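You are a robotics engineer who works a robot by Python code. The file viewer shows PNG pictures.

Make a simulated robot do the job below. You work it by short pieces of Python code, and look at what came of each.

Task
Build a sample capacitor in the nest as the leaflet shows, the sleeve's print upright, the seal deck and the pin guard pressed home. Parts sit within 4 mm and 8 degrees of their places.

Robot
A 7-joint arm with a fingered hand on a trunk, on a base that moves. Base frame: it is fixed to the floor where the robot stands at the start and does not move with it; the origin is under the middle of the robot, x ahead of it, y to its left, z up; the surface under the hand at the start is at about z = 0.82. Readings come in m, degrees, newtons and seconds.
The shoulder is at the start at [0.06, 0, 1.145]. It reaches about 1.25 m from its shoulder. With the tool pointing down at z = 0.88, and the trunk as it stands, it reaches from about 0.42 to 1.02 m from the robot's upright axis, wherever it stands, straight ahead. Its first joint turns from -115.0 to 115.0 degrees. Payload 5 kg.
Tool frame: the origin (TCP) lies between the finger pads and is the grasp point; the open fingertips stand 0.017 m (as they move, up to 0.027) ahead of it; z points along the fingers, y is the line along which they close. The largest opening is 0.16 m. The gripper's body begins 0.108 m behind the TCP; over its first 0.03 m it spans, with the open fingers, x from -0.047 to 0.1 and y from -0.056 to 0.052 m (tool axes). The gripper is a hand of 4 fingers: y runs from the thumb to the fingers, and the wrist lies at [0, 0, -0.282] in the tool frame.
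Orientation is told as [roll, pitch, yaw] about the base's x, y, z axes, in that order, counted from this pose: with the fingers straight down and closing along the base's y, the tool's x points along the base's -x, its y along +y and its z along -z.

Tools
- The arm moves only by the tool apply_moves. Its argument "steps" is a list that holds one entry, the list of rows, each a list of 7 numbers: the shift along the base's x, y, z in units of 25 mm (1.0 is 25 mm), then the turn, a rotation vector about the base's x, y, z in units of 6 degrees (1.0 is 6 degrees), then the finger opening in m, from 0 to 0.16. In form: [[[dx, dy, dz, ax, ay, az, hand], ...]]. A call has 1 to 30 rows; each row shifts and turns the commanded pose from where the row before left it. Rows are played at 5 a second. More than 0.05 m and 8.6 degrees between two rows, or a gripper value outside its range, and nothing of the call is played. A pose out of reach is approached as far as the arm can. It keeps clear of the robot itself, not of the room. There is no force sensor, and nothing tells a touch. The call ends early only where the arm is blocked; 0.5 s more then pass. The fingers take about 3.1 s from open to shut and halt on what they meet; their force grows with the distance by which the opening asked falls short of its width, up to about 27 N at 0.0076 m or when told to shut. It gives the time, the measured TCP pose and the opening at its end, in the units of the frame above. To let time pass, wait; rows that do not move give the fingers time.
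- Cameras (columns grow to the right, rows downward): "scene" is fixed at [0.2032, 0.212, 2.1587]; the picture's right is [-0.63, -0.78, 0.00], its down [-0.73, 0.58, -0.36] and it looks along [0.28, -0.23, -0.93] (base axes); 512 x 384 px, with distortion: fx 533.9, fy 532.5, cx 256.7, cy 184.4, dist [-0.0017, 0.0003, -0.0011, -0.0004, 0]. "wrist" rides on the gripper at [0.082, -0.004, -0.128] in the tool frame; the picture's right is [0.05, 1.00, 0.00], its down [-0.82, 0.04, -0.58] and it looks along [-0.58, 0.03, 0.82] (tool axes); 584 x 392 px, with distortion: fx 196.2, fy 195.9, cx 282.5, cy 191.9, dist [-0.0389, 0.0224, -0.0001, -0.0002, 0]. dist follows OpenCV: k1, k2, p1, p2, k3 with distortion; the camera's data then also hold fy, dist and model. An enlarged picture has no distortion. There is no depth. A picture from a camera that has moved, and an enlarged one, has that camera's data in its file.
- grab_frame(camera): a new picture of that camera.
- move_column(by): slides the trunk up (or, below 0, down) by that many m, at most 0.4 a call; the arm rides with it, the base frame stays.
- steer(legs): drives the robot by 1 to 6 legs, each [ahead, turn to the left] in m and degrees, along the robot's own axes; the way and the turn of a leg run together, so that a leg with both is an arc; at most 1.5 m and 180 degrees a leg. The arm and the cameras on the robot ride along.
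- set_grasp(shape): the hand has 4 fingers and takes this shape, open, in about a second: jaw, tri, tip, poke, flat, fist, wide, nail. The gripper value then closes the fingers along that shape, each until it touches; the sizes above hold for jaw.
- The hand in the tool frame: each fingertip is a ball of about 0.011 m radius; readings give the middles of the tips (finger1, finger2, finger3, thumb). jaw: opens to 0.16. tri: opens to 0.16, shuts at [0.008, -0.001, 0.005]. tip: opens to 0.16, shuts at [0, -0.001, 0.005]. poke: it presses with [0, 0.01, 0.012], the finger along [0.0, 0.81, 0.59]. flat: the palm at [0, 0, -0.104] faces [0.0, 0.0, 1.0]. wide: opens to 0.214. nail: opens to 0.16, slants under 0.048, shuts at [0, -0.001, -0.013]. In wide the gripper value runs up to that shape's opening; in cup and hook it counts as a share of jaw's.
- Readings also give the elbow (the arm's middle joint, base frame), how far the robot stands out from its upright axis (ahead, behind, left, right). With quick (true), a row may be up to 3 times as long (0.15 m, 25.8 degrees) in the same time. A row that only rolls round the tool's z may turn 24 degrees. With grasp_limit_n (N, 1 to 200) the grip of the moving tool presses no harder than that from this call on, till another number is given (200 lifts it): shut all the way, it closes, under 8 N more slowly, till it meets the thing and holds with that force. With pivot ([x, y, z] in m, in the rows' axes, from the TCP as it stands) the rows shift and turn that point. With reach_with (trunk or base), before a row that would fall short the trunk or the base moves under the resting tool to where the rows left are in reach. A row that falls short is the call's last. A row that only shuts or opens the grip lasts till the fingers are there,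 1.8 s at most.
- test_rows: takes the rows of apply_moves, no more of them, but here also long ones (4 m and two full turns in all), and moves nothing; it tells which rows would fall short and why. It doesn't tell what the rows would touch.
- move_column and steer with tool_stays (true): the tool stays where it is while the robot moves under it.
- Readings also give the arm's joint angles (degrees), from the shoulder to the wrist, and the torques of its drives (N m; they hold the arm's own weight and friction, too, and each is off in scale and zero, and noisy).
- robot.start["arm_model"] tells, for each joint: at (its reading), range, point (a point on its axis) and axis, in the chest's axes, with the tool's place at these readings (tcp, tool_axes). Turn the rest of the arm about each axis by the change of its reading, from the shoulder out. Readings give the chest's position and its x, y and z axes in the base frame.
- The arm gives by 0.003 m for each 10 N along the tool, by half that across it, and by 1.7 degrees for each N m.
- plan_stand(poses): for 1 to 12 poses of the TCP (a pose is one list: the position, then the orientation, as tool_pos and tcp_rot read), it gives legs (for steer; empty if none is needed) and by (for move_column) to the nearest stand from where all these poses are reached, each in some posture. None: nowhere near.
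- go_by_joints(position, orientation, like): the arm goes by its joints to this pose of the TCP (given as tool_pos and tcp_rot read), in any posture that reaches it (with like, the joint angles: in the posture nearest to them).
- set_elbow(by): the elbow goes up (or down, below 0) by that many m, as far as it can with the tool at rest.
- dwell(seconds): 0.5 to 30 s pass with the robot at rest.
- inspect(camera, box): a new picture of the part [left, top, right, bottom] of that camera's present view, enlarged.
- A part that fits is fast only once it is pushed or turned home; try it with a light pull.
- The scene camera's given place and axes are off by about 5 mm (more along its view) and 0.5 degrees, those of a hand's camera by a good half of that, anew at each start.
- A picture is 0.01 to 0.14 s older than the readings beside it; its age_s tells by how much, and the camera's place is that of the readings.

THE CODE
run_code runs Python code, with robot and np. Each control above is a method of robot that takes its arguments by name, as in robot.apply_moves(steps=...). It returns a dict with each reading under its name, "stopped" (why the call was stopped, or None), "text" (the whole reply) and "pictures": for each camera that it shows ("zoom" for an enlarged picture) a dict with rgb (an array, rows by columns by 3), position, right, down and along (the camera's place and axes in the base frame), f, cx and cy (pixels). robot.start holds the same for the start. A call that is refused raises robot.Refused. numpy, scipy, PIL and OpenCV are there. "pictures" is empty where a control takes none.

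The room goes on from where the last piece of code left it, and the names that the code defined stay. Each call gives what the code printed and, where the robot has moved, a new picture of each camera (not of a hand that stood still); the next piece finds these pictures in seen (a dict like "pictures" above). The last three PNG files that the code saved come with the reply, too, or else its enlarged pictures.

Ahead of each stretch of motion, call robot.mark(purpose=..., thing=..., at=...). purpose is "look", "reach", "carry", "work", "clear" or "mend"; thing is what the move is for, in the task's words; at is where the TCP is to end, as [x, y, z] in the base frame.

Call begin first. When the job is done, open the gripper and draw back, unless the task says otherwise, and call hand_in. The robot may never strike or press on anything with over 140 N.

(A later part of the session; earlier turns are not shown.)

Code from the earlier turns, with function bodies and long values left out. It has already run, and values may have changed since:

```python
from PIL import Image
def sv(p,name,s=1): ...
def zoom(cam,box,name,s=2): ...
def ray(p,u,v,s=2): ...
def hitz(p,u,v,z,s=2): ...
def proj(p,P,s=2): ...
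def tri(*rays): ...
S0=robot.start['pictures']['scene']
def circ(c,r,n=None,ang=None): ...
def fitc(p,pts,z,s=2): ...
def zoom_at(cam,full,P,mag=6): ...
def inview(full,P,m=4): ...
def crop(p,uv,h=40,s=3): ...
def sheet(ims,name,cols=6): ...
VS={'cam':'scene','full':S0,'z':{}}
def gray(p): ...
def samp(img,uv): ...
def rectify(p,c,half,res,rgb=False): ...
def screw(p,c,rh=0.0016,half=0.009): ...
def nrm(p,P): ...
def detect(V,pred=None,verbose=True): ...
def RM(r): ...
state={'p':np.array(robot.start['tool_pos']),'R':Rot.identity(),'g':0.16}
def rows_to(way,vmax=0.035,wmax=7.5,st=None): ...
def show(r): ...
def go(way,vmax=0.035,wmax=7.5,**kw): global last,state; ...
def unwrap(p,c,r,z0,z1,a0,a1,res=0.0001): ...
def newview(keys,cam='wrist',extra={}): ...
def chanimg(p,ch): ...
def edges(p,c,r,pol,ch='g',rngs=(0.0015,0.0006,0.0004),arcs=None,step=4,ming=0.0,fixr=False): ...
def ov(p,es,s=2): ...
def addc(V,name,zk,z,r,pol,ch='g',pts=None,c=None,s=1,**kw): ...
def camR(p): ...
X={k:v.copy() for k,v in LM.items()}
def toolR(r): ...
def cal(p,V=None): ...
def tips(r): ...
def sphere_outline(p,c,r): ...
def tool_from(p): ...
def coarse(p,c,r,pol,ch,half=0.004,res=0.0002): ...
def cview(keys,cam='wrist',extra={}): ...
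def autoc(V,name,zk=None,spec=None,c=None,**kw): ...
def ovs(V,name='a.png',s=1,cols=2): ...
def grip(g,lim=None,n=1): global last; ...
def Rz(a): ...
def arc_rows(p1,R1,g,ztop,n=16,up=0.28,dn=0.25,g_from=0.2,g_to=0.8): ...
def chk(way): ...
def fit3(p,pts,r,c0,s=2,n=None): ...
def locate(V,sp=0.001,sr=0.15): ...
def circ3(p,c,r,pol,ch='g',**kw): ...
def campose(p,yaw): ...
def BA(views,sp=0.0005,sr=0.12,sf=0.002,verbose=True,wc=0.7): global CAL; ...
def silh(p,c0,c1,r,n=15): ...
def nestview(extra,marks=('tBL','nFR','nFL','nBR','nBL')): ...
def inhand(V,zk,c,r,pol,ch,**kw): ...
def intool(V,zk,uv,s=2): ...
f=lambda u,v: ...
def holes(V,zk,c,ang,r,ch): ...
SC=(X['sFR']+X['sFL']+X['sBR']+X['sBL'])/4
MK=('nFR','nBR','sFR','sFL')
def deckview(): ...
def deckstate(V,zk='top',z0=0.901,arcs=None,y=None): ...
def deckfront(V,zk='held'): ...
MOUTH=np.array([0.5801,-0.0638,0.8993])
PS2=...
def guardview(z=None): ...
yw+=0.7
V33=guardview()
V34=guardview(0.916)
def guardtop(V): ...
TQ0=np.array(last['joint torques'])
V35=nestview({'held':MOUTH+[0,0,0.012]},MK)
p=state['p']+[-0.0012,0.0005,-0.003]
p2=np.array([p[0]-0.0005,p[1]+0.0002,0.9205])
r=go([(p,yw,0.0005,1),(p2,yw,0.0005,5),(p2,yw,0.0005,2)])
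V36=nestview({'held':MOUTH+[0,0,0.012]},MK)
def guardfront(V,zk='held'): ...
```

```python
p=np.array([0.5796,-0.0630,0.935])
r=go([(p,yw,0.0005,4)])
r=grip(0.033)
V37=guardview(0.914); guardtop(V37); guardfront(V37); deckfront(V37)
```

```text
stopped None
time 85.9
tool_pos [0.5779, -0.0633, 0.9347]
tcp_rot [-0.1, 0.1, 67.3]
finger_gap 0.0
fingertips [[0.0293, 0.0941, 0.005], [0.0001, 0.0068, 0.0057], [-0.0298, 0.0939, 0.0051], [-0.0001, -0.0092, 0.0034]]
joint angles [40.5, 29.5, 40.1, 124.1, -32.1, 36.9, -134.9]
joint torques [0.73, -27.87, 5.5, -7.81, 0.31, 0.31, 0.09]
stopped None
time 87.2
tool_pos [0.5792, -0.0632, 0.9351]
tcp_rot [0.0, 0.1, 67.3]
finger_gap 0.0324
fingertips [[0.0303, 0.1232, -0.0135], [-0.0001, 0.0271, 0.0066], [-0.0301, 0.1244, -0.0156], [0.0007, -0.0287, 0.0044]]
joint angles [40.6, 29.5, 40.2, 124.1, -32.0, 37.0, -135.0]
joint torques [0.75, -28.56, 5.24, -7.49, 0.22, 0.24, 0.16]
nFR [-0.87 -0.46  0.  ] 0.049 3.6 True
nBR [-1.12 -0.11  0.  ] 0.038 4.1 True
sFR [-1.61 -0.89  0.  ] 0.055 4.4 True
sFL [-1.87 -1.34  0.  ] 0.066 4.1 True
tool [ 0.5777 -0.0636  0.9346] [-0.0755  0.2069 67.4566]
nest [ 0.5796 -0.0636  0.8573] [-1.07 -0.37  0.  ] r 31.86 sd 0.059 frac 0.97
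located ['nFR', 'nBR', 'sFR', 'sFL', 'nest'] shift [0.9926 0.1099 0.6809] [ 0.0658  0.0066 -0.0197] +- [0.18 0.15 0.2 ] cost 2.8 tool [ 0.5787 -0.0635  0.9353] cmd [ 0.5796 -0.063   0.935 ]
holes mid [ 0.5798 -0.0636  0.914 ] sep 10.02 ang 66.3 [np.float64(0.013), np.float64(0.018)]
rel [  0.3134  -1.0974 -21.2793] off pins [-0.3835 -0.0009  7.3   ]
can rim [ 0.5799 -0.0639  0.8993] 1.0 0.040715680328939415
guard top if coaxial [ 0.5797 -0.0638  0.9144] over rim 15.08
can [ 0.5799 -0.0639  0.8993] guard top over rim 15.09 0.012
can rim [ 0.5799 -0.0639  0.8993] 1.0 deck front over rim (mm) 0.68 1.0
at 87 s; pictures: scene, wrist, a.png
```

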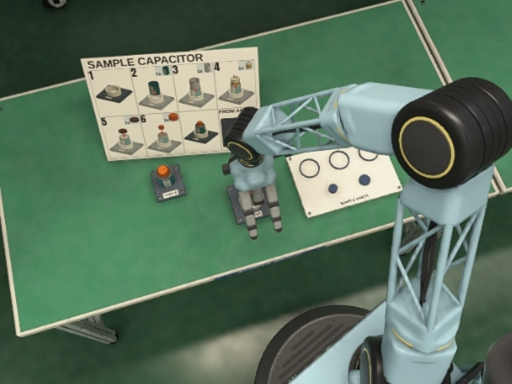

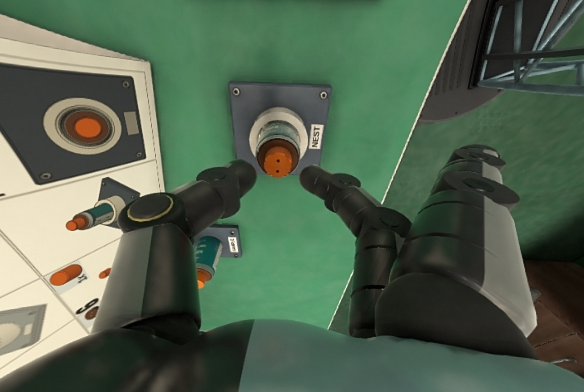

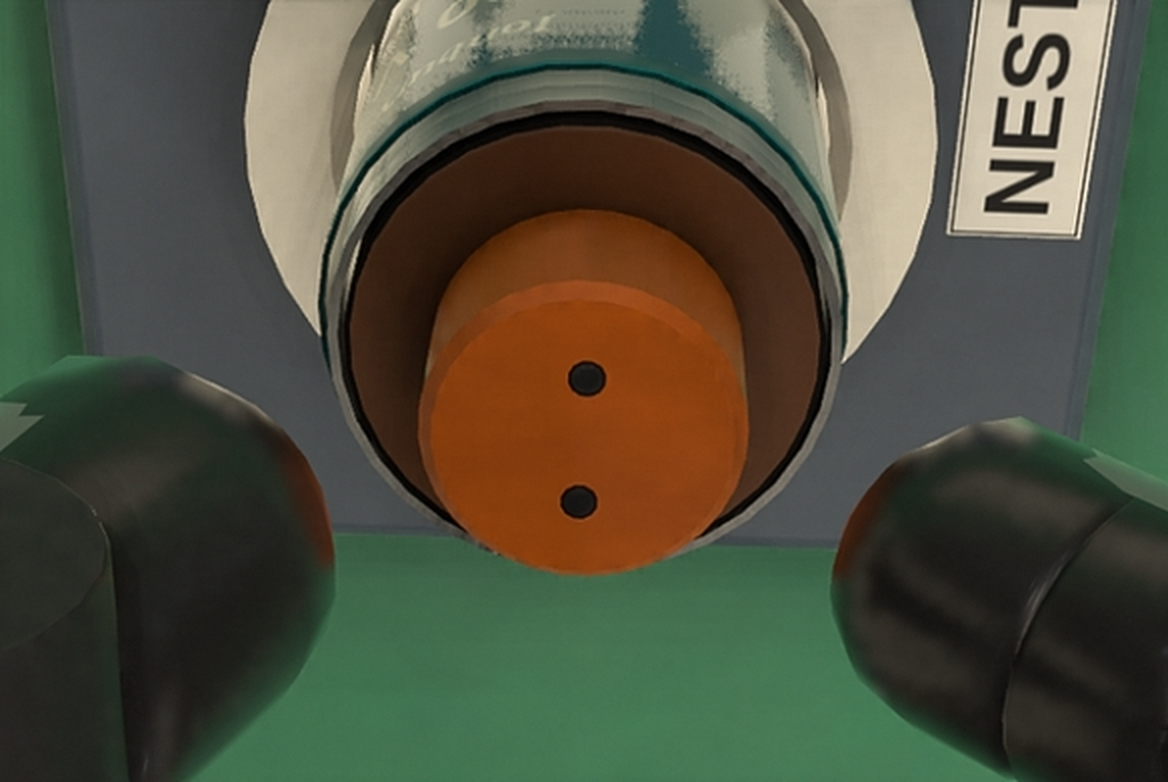

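```python
robot.mark(purpose='work',thing='pin guard (light pull)',at=[0.5806,-0.0632,0.9175])
p=np.array([0.5806,-0.0632,0.915])
r=go([(p+[0,0,0.004],yw,0.032,2),(p,yw,0.029,1)])
r=grip(0.0,4)
def rims(V):
    pc=cal(V['z']['held'],V); y=state['R'].as_euler('xyz',degrees=True)[2]; out={}
    for nm,z,rad,pol,ch in(('can',0.8993,0.01987,1,'g'),('deck',0.8997,0.01819,-1,'r')):
        best=None
        for dz in np.arange(-0.001,0.005,0.0005):
            try: e=edges(pc,[0.5799,-0.0638,z+dz],rad,pol,ch,rngs=(0.0003,),arcs=[(y+140,y+220)],step=4,fixr=True)
            except Exception: continue
            d=np.linalg.norm(e['c'][:2]-[0.5799,-0.0638])
            if e['frac']>0.85: out.setdefault(nm,[]).append((round(dz*1000,1),round(d*1000,2)))
    print(out)
V38=guardview(0.9144); rims(V38); sv(V38['z']['held'],'b.png',2)
r=go([(p+[0,0,0.003],yw,0.0,2),(p+[0,0,0.003],yw,0.0,1)])
V39=guardview(0.917); rims(V39)
```

```text
stopped None
time 88.3
tool_pos [0.5797, -0.0645, 0.9156]
tcp_rot [0.0, 0.1, 67.3]
finger_gap 0.029
fingertips [[0.0305, 0.1221, -0.0128], [-0.0001, 0.0234, 0.0052], [-0.0307, 0.124, -0.0139], [0.0, -0.0255, 0.0039]]
joint angles [38.9, 31.4, 38.2, 124.2, -34.2, 35.1, -133.3]
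joint torques [0.98, -29.99, 5.23, -6.91, 0.22, 0.17, 0.12]
stopped None
time 89.4
tool_pos [0.5797, -0.0645, 0.9156]
tcp_rot [0.0, 0.1, 67.3]
finger_gap 0.0201
fingertips [[0.0291, 0.1169, -0.0083], [-0.0002, 0.0211, 0.0066], [-0.0301, 0.1151, -0.0076], [0.0003, -0.0219, 0.0039]]
joint angles [38.9, 31.4, 38.2, 124.2, -34.2, 35.1, -133.3]
joint torques [0.86, -29.55, 5.49, -7.49, 0.35, 0.19, 0.1]
nFR [-0.22  0.12  0.  ] 0.046 3.5 True
nBR [-0.08  0.21  0.  ] 0.044 3.9 True
sFR [0.18 0.49 0.  ] 0.053 4.4 True
sFL [0.31 0.63 0.  ] 0.094 3.9 True
tool [ 0.5799 -0.0643  0.9156] [-0.0595  0.131  67.4253]
nest [ 0.5806 -0.0629  0.8573] [-0.09  0.35  0.  ] r 32.07 sd 0.077 frac 1.00
located ['nFR', 'nBR', 'sFR', 'sFL', 'nest'] shift [ 0.2309 -0.0909 -0.4629] [0.008  0.0391 0.0156] +- [0.14 0.12 0.18] cost 1.8 tool [ 0.5801 -0.0644  0.9151] cmd [ 0.5806 -0.0632  0.915 ]
holes mid [ 0.5804 -0.064   0.9144] sep 10.02 ang 66.1 [np.float64(0.018), np.float64(0.016)]
rel [ 0.5261 -0.0802 -0.7449] off pins [ 0.1706 -0.3596  7.7   ]
can rim [ 0.5801 -0.064   0.8993] 1.0 0.034614017658126155
{'can': [(np.float64(-0.5), np.float64(0.24)), (np.float64(0.0), np.float64(0.24)), (np.float64(0.5), np.float64(0.2)), (np.float64(1.0), np.float64(0.39)), (np.float64(1.5), np.float64(0.19)), (np.float64(2.0), np.float64(0.29)), (np.float64(2.5), np.float64(0.25))], 'deck': [(np.float64(-1.0), np.float64(0.29)), (np.float64(-0.5), np.float64(0.23)), (np.float64(0.0), np.float64(0.23)), (np.float64(0.5), np.float64(0.22)), (np.float64(3.5), np.float64(0.06))]}
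stopped None
time 90.1
tool_pos [0.5798, -0.0637, 0.9166]
tcp_rot [0.0, 0.1, 67.3]
finger_gap 0.0196
fingertips [[0.03, 0.1061, -0.0009], [-0.0002, 0.0211, 0.0066], [-0.0297, 0.1057, -0.0014], [0.0, -0.0224, 0.004]]
joint angles [39.1, 31.2, 38.3, 124.2, -34.0, 35.2, -133.4]
joint torques [1.0, -29.54, 5.53, -7.54, 0.28, 0.24, 0.1]
nFR [0.29 0.67 0.  ] 0.046 3.5 True
nBR [0.2  0.64 0.  ] 0.038 3.8 True
sFR [ 0.42 -0.04  0.  ] 0.054 4.5 True
sFL [ 0.5  -0.28  0.  ] 0.078 3.7 True
tool [ 0.5804 -0.0637  0.9168] [-0.0911  0.2213 67.2982]
nest [ 0.581  -0.0626  0.8573] [0.36 0.69 0.  ] r 31.99 sd 0.058 frac 0.97
located ['nFR', 'nBR', 'sFR', 'sFL', 'nest'] shift [-0.3632 -0.6988  0.0394] [ 0.0787 -0.0008  0.1438] +- [0.14 0.12 0.18] cost 2.5 tool [ 0.5801 -0.0644  0.9168] cmd [ 0.5806 -0.0632  0.918 ]
holes mid [ 0.5801 -0.0648  0.917 ] sep 9.90 ang 65.8 [np.float64(0.018), np.float64(0.018)]
rel [-0.3314 -0.2089  0.184 ] off pins [-0.0739 -1.1832 10.3   ]
can rim [ 0.5803 -0.0637  0.8993] 1.0 0.03730698078794392
{'can': [(np.float64(-1.0), np.float64(0.22)), (np.float64(0.5), np.float64(0.34)), (np.float64(1.0), np.float64(0.31)), (np.float64(1.5), np.float64(0.36)), (np.float64(2.0), np.float64(0.36)), (np.float64(2.5), np.float64(0.28)), (np.float64(3.0), np.float64(0.35)), (np.float64(3.5), np.float64(0.31))], 'deck': [(np.float64(-1.0), np.float64(0.26)), (np.float64(0.0), np.float64(0.24)), (np.float64(0.5), np.float64(0.29)), (np.float64(1.0), np.float64(0.34)), (np.float64(1.5), np.float64(0.27)), (np.float64(4.0), np.float64(0.03))]}
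at 90 s; pictures: scene, wrist, b.png, a.png
```

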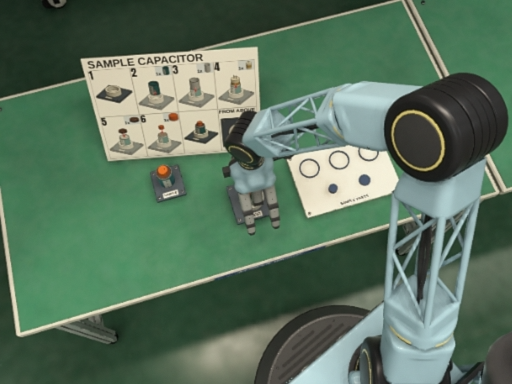

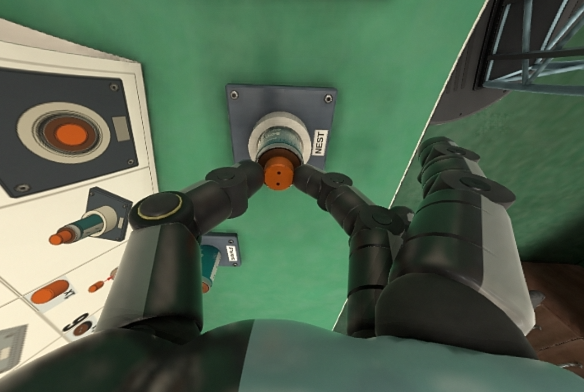

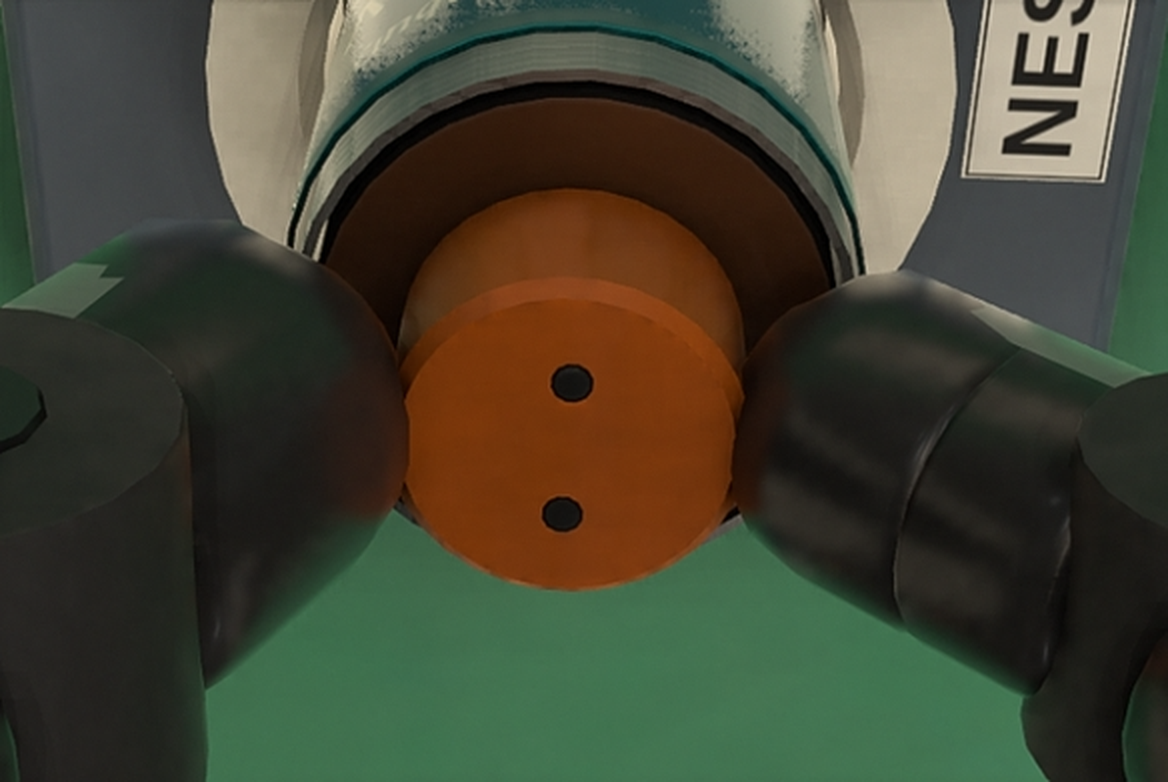

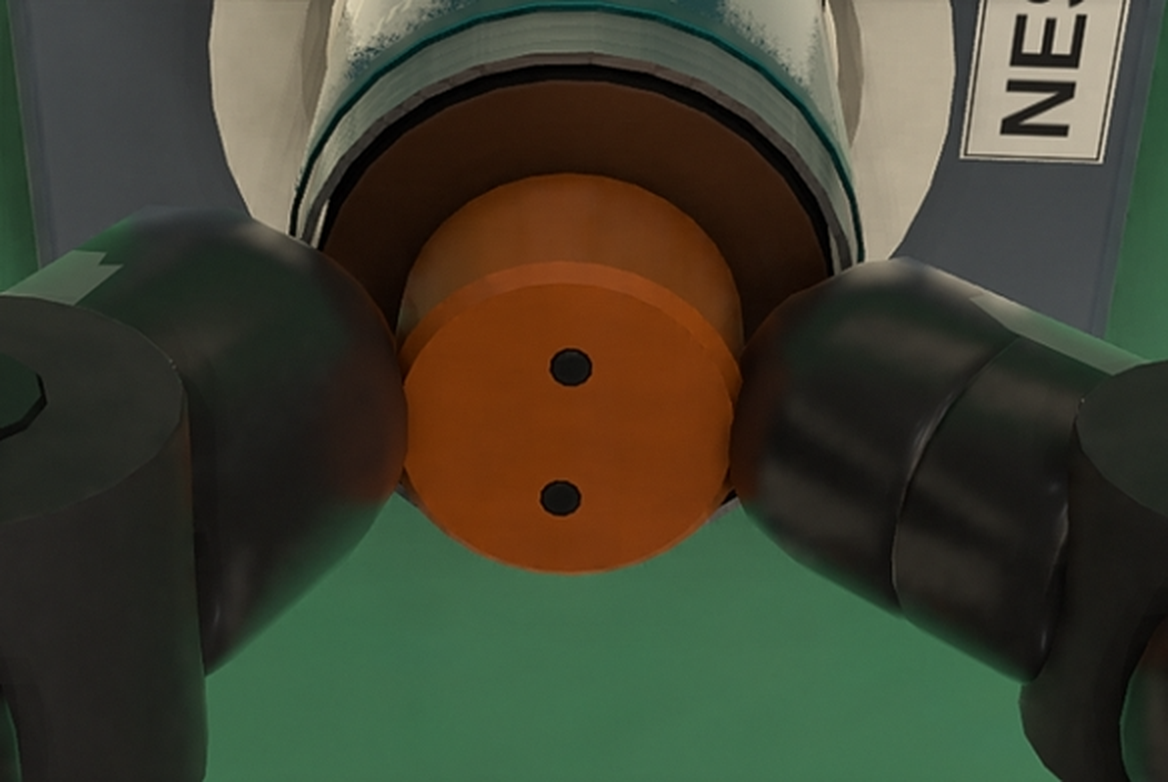

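```python
r=go([(p+[0,0,0.006],yw,0.0,2),(p+[0,0,0.006],yw,0.0,1)])
V40=nestview({},MK); V40['z']['held']=zoom_at('wrist',cal(V40['full'],V40),[0.58,-0.0637,0.903],6); sv(V40['z']['held'],'a.png',2)
def column(V):
    """heights of edges on the near side, taking each part as coaxial"""
    pc=cal(V['z']['held'],V); y=np.radians(state['R'].as_euler('xyz',degrees=True)[2]+180); d=np.array([np.cos(y),np.sin(y),0]); c=np.array([0.5801,-0.0639,0])
    return np.asarray(unwrap(pc,c[:2],0.01987,0.885,0.925,np.degrees(y)-25,np.degrees(y)+25,0.00006))
Image.fromarray(np.hstack([column(V) for V in (V38,V39,V40)])).save('b.png')
m,an,_=holes(V40,'held',[0.5803,-0.064,0.9185],yw,0.00135,'r')
```

```text
stopped None
time 91.2
tool_pos [0.5795, -0.0653, 0.9203]
tcp_rot [0.0, 0.1, 67.3]
finger_gap 0.0196
fingertips [[0.0297, 0.1049, -0.0008], [-0.0002, 0.0211, 0.0066], [-0.0297, 0.1057, -0.0014], [0.0, -0.0224, 0.004]]
joint angles [39.5, 30.9, 38.7, 124.2, -33.6, 35.6, -133.8]
joint torques [1.37, -29.53, 5.74, -7.33, 0.37, 0.31, 0.05]
nFR [ 0.8  -0.38  0.  ] 0.044 3.3 True
nBR [ 0.58 -0.13  0.  ] 0.046 4.0 True
sFR [ 0.6 -0.3  0. ] 0.069 4.3 True
sFL [ 0.82 -0.2   0.  ] 0.089 4.0 True
tool [ 0.5801 -0.0652  0.9201] [-0.0993  0.028  67.4208]
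nest [ 0.5813 -0.0636  0.8573] [ 0.6  -0.37  0.  ] r 31.89 sd 0.049 frac 0.95
located ['nFR', 'nBR', 'sFR', 'sFL', 'nest'] shift [-0.5085  0.306   0.4214] [-0.0593  0.1284  0.0091] +- [0.16 0.13 0.18] cost 1.9 tool [ 0.5796 -0.0649  0.9205] cmd [ 0.5806 -0.0632  0.921 ]
holes mid [ 0.5802 -0.0641  0.9185] sep 10.12 ang 65.8 [np.float64(0.019), np.float64(0.022)]
at 91 s; pictures: scene, wrist, a.png, b.png
```

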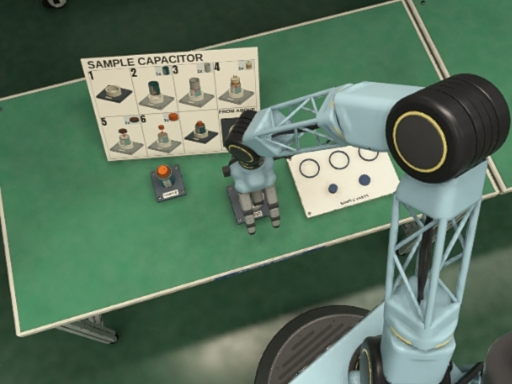

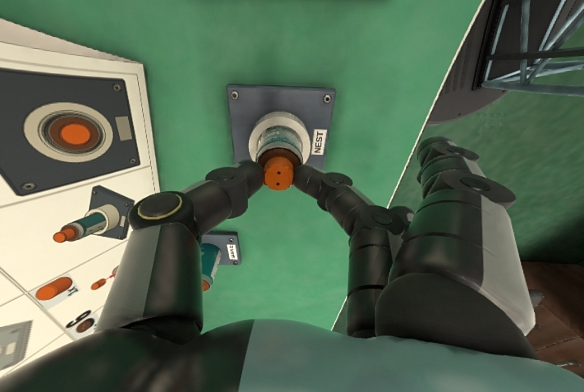

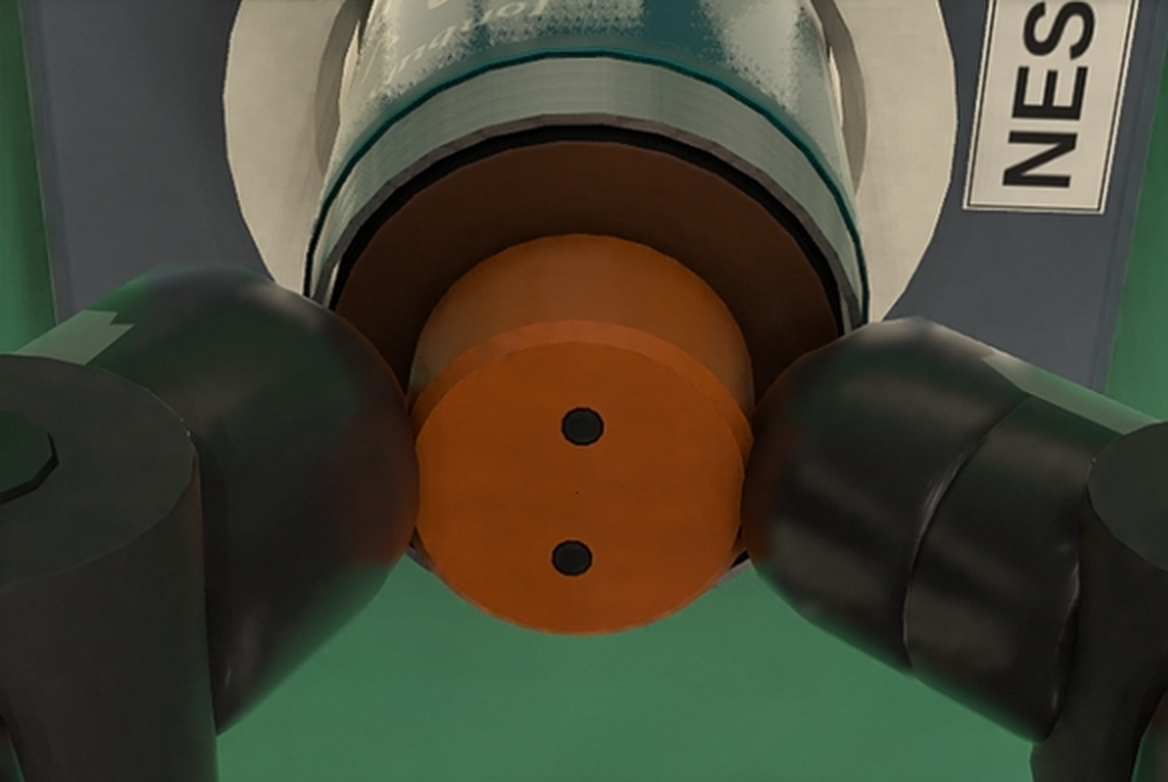

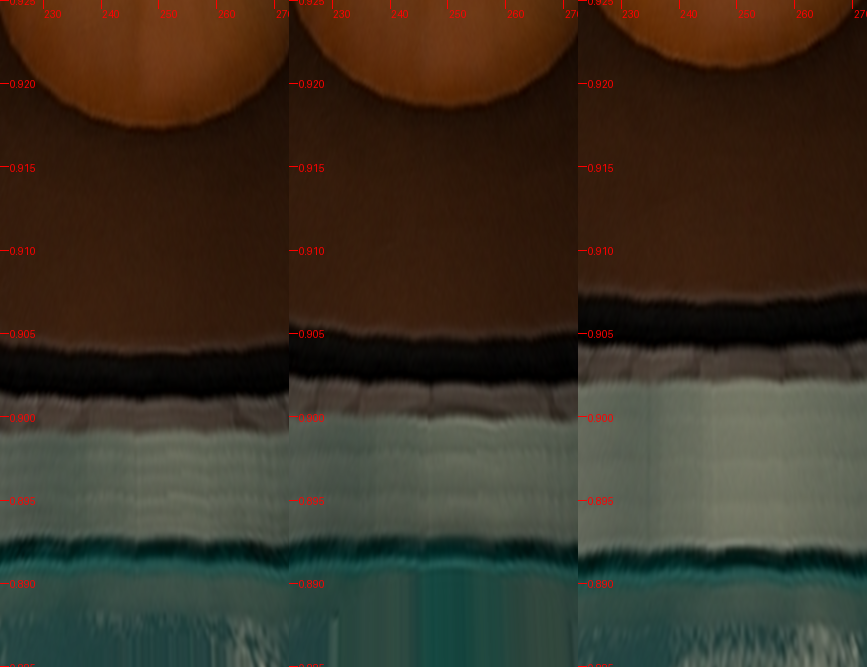

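```python
robot.mark(purpose='carry',thing='capacitor',at=[0.5808,-0.0627,0.9145])
q=np.array([0.5808,-0.0627,0.9145])
r=go([(q,yw,0.0,3),(q,yw,0.0,1)])
robot.mark(purpose='clear',thing='capacitor',at=[0.55,-0.17,1.03])
r=grip(0.045)
V41=guardview(0.9144); guardtop(V41); deckfront(V41); sv(V41['z']['held'],'b.png',2)
r=go([(q+[0,0,0.012],yw,0.05),(q+[0,0,0.04],yw,0.06),(q+[-0.004,-0.014,0.07],yw-4,0.075),(q+[-0.012,-0.042,0.095],yw-10,0.09),(q+[-0.021,-0.075,0.11],yw-16,0.10),(q+[-0.028,-0.098,0.115],yw-20,0.10),(q+[-0.031,-0.107,0.116],yw-22,0.10)],0.049,8.5,grasp_limit_n=200)
ps=cal(zoom_at('scene',S0,[0.58,-0.0635,0.88]),VS); sv(ps,'a.png',2); PS3=ps
```

```text
stopped None
time 92.1
tool_pos [0.58, -0.0633, 0.915]
tcp_rot [0.0, 0.1, 67.3]
finger_gap 0.0196
fingertips [[0.0297, 0.1049, -0.0008], [-0.0002, 0.0211, 0.0066], [-0.0297, 0.1057, -0.0014], [0.0001, -0.0219, 0.0036]]
joint angles [38.7, 31.4, 38.2, 124.2, -34.2, 35.1, -133.1]
joint torques [0.75, -29.72, 5.4, -7.26, 0.31, 0.24, 0.11]
stopped None
time 93.8
tool_pos [0.5808, -0.0626, 0.9127]
tcp_rot [0.0, 0.1, 67.3]
finger_gap 0.0441
fingertips [[0.03, 0.1247, -0.015], [0.0001, 0.0334, 0.0057], [-0.0298, 0.1218, -0.011], [0.0002, -0.0355, 0.0041]]
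joint angles [38.7, 31.4, 38.1, 124.2, -34.3, 35.0, -133.0]
joint torques [0.91, -29.61, 5.38, -7.02, 0.34, 0.27, 0.07]
nFR [-0.16  0.3   0.  ] 0.047 3.6 True
nBR [-0.63  0.55  0.  ] 0.043 4.0 True
sFR [-1.09 -0.75  0.  ] 0.088 4.6 True
sFL [-1.13 -1.13  0.  ] 0.069 3.8 True
tool [ 0.5799 -0.0623  0.9132] [-0.0467  0.1605 67.3734]
nest [ 0.5802 -0.0631  0.8573] [-0.46  0.17  0.  ] r 31.78 sd 0.075 frac 1.00
located ['nFR', 'nBR', 'sFR', 'sFL', 'nest'] shift [ 0.2854 -0.5365  1.0207] [ 0.0189 -0.0002  0.0588] +- [0.14 0.12 0.17] cost 2.0 tool [ 0.5802 -0.0628  0.9142] cmd [ 0.5808 -0.0627  0.9145]
holes mid [ 0.5801 -0.0626  0.9144] sep 10.01 ang 66.0 [np.float64(0.018), np.float64(0.017)]
rel [0.197  0.145  0.2124] off pins [-0.0906  1.0025  7.7   ]
can rim [ 0.5806 -0.0642  0.8993] 0.8064516129032258 0.13012873317242107
guard top if coaxial [ 0.5796 -0.0638  0.9166] over rim 17.28
can rim [ 0.5805 -0.0642  0.8993] 0.8 deck front over rim (mm) 2.41 0.7777777777777778
stopped None
time 95.7
tool_pos [0.5489, -0.1696, 1.0291]
tcp_rot [0.0, -0.4, 45.5]
finger_gap 0.0975
fingertips [[0.0301, 0.1236, -0.0124], [-0.0002, 0.0596, 0.0066], [-0.0296, 0.1251, -0.0148], [0.0001, -0.0605, 0.0046]]
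joint angles [55.5, 18.9, 42.0, 122.0, -17.5, 44.9, -138.0]
joint torques [0.5, -24.01, 3.59, -9.03, 0.25, 0.18, 0.13]
at 96 s; pictures: scene, wrist, b.png, a.png
```

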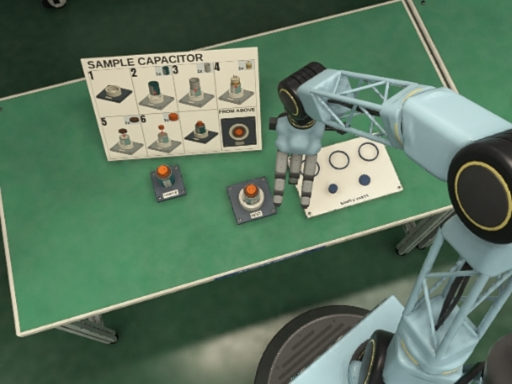

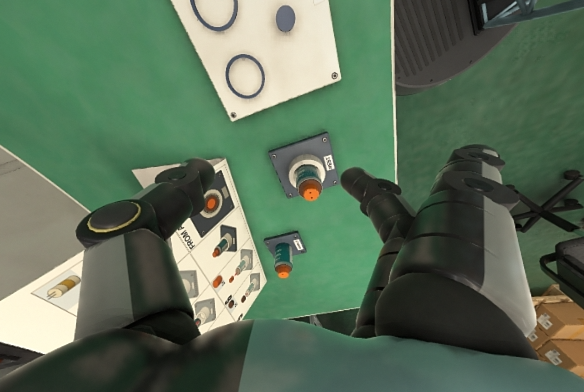

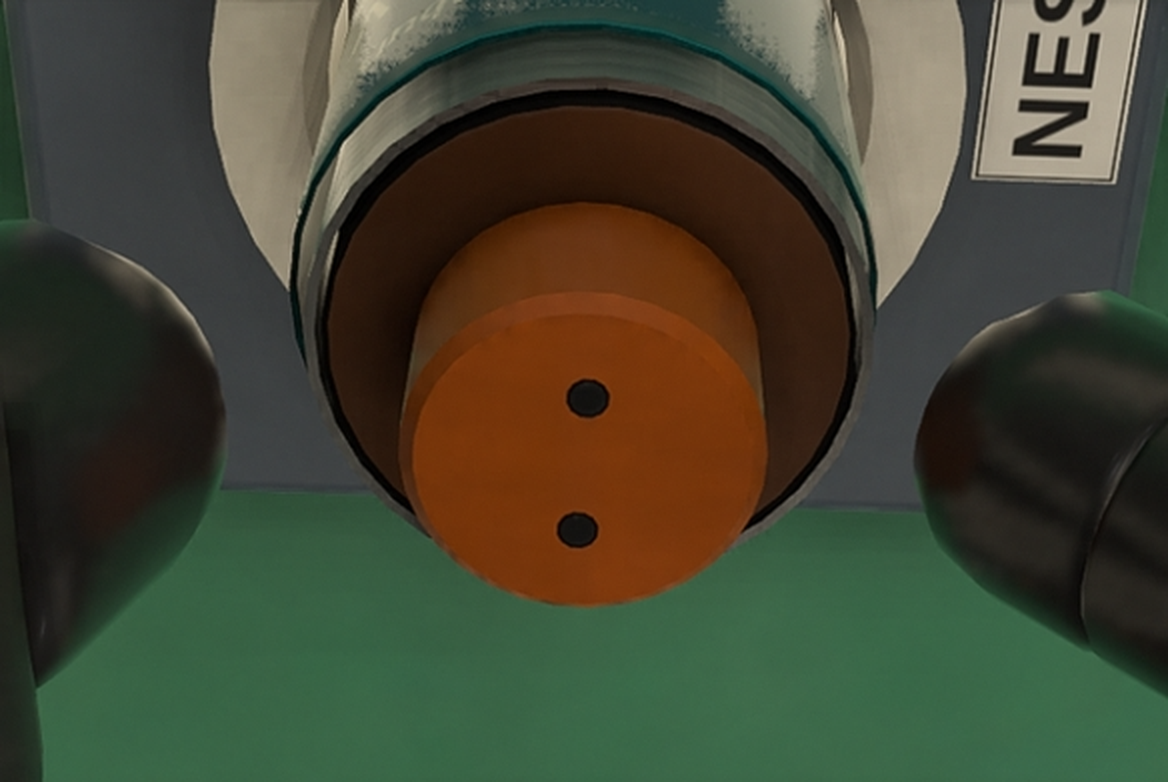

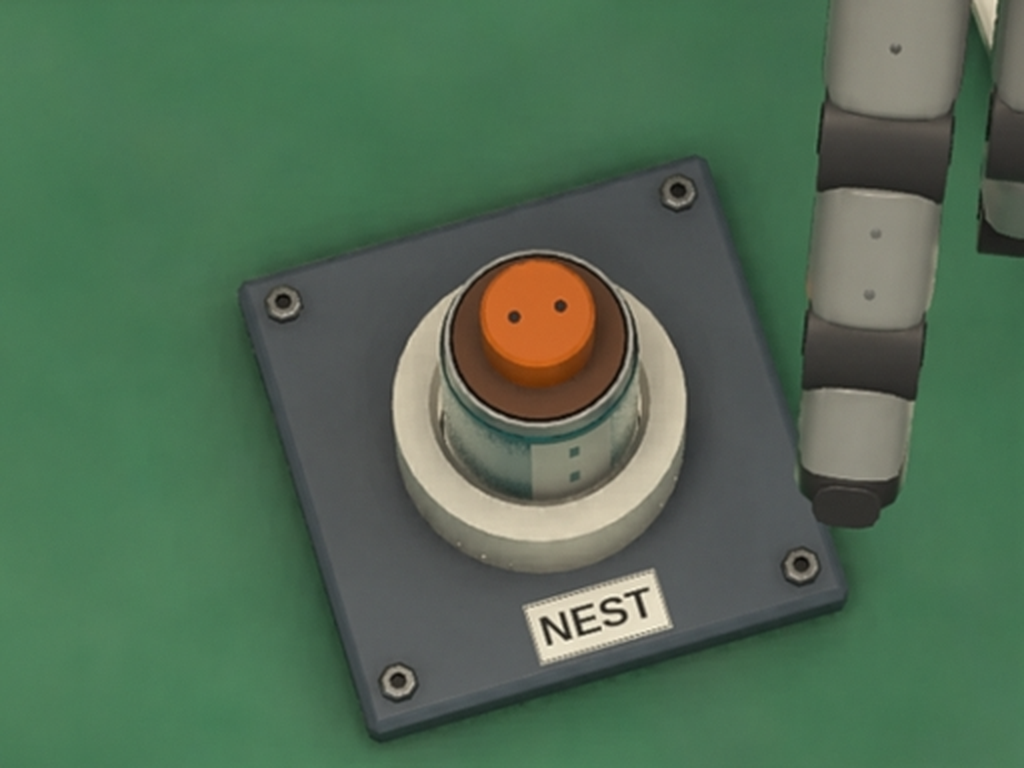

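```python
V42=cview(['nFR','nFL','nBR','tBL','tFL','sFR','sFL','nest'],extra={'held':np.array([0.58,-0.0635,0.895]),'samp':SC+[0,0,0.05]})
autoc(V42,'nest',arcs=[(150,290)]); locate(V42)
pw=cal(V42['z']['held'],V42); p41=cal(V41['z']['held'],V41)
def hole_rays(p,c,ang):
    out=[]
    for s in(-1,1):
        c0=np.array(c)+s*0.005*np.array([np.cos(np.radians(ang)),np.sin(np.radians(ang)),0])
        e=edges(p,coarse(p,c0,0.0013,1,'r',half=0.002,res=0.0001),0.0013,1,'r',rngs=(0.0006,0.0004),step=15); d=e['c']-p['position']; out.append((p['position'],d/np.linalg.norm(d)))
    return out
H=[hole_rays(p,[0.5801,-0.0626,0.9144],66) for p in(PS3,pw,p41)]
a,ea=tri(*[h[0] for h in H]); b,eb=tri(*[h[1] for h in H]); print('guard',(a+b)/2,ea,eb,np.degrees(np.arctan2(*(b-a)[1::-1])))
R=[]
for p,arcs in((PS3,[(20,270)]),(pw,[(130,320)]),(p41,[(170,330)])):
    e=edges(p,coarse(p,np.array([0.58,-0.0628,0.8997]),0.01819,-1,'r',half=0.002),0.01819,-1,'r',rngs=(0.0006,0.0004),arcs=arcs,fixr=True); d=e['c']-p['position']; R.append((p['position'],d/np.linalg.norm(d))); print(e['c'],e['frac'])
print('deck',tri(*R))
es=edges(PS3,[0.5805,-0.063,0.893],0.02114,1,'r',rngs=(0.001,0.0005),arcs=[(75,215)],fixr=True); print('sleeve',es['c'],es['frac'],'nest',X['nest'])
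u=[unwrap(p,c,0.02114,0.852,0.903,100,215) for p,c in((PS2,[0.5805,-0.063]),(PS3,es['c'][:2]))]
sheet(u,'b.png',2)
sheet([Image.fromarray(V42['z'][k]['rgb']) for k in('held','samp')],'a.png',2)
```

```text
nFR [-1.23 -0.06  0.  ] 0.047 6.8 True
nFL [-1.2  -0.28  0.  ] 0.052 5.0 True
nBR [-1.37 -0.    0.  ] 0.058 5.4 True
tBL [-1.43  0.05  0.  ] 0.049 4.5 True
tFL [-1.18  0.24  0.  ] 0.042 5.1 True
sFR [-1.23 -0.61  0.  ] 0.109 5.1 True
sFL [-1.35 -0.99  0.  ] 0.141 5.1 False
tool [ 0.5476 -0.1685  1.0289] [ 0.0245 -0.195  45.5332]
nest [ 0.5795 -0.0635  0.8573] [-1.19 -0.25  0.  ] r 31.92 sd 0.087 frac 1.00
located ['nFR', 'nFL', 'nBR', 'tBL', 'tFL', 'sFR', 'nest'] shift [ 1.279  -0.1472  0.3217] [ 0.0227 -0.0057  0.0794] +- [0.31 0.24 0.2 ] cost 2.7 tool [ 0.5489 -0.1686  1.0292] cmd [ 0.5498 -0.1697  1.0305]
guard [ 0.5801 -0.0628  0.9148] [0.0, 0.0001, 0.0001] [0.0, 0.0001, 0.0001] 65.95580598135086
[ 0.5799 -0.0629  0.8997] 1.0
[ 0.58   -0.0629  0.8997] 1.0
[ 0.5799 -0.0628  0.8997] 1.0
deck (array([ 0.5799, -0.0629,  0.8997]), [0.0, 0.0001, 0.0001])
sleeve [ 0.5795 -0.063   0.893 ] 0.6571428571428571 nest [ 0.5807 -0.0633  0.8573]
at 96 s; pictures: b.png, a.png
```

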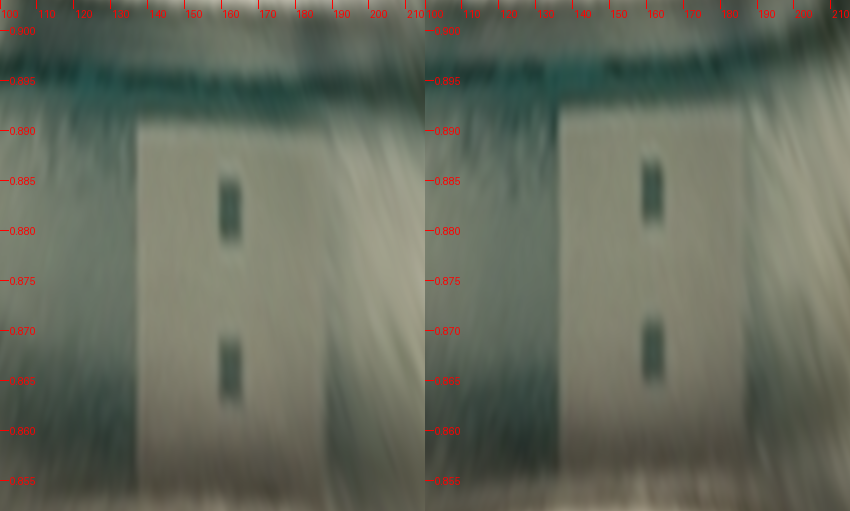

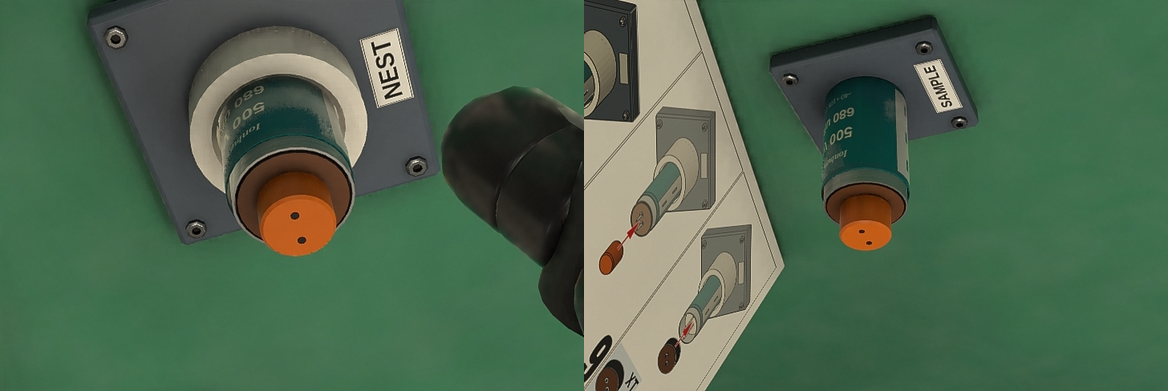

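Request:
hand_in()

```text
Handed in.
```

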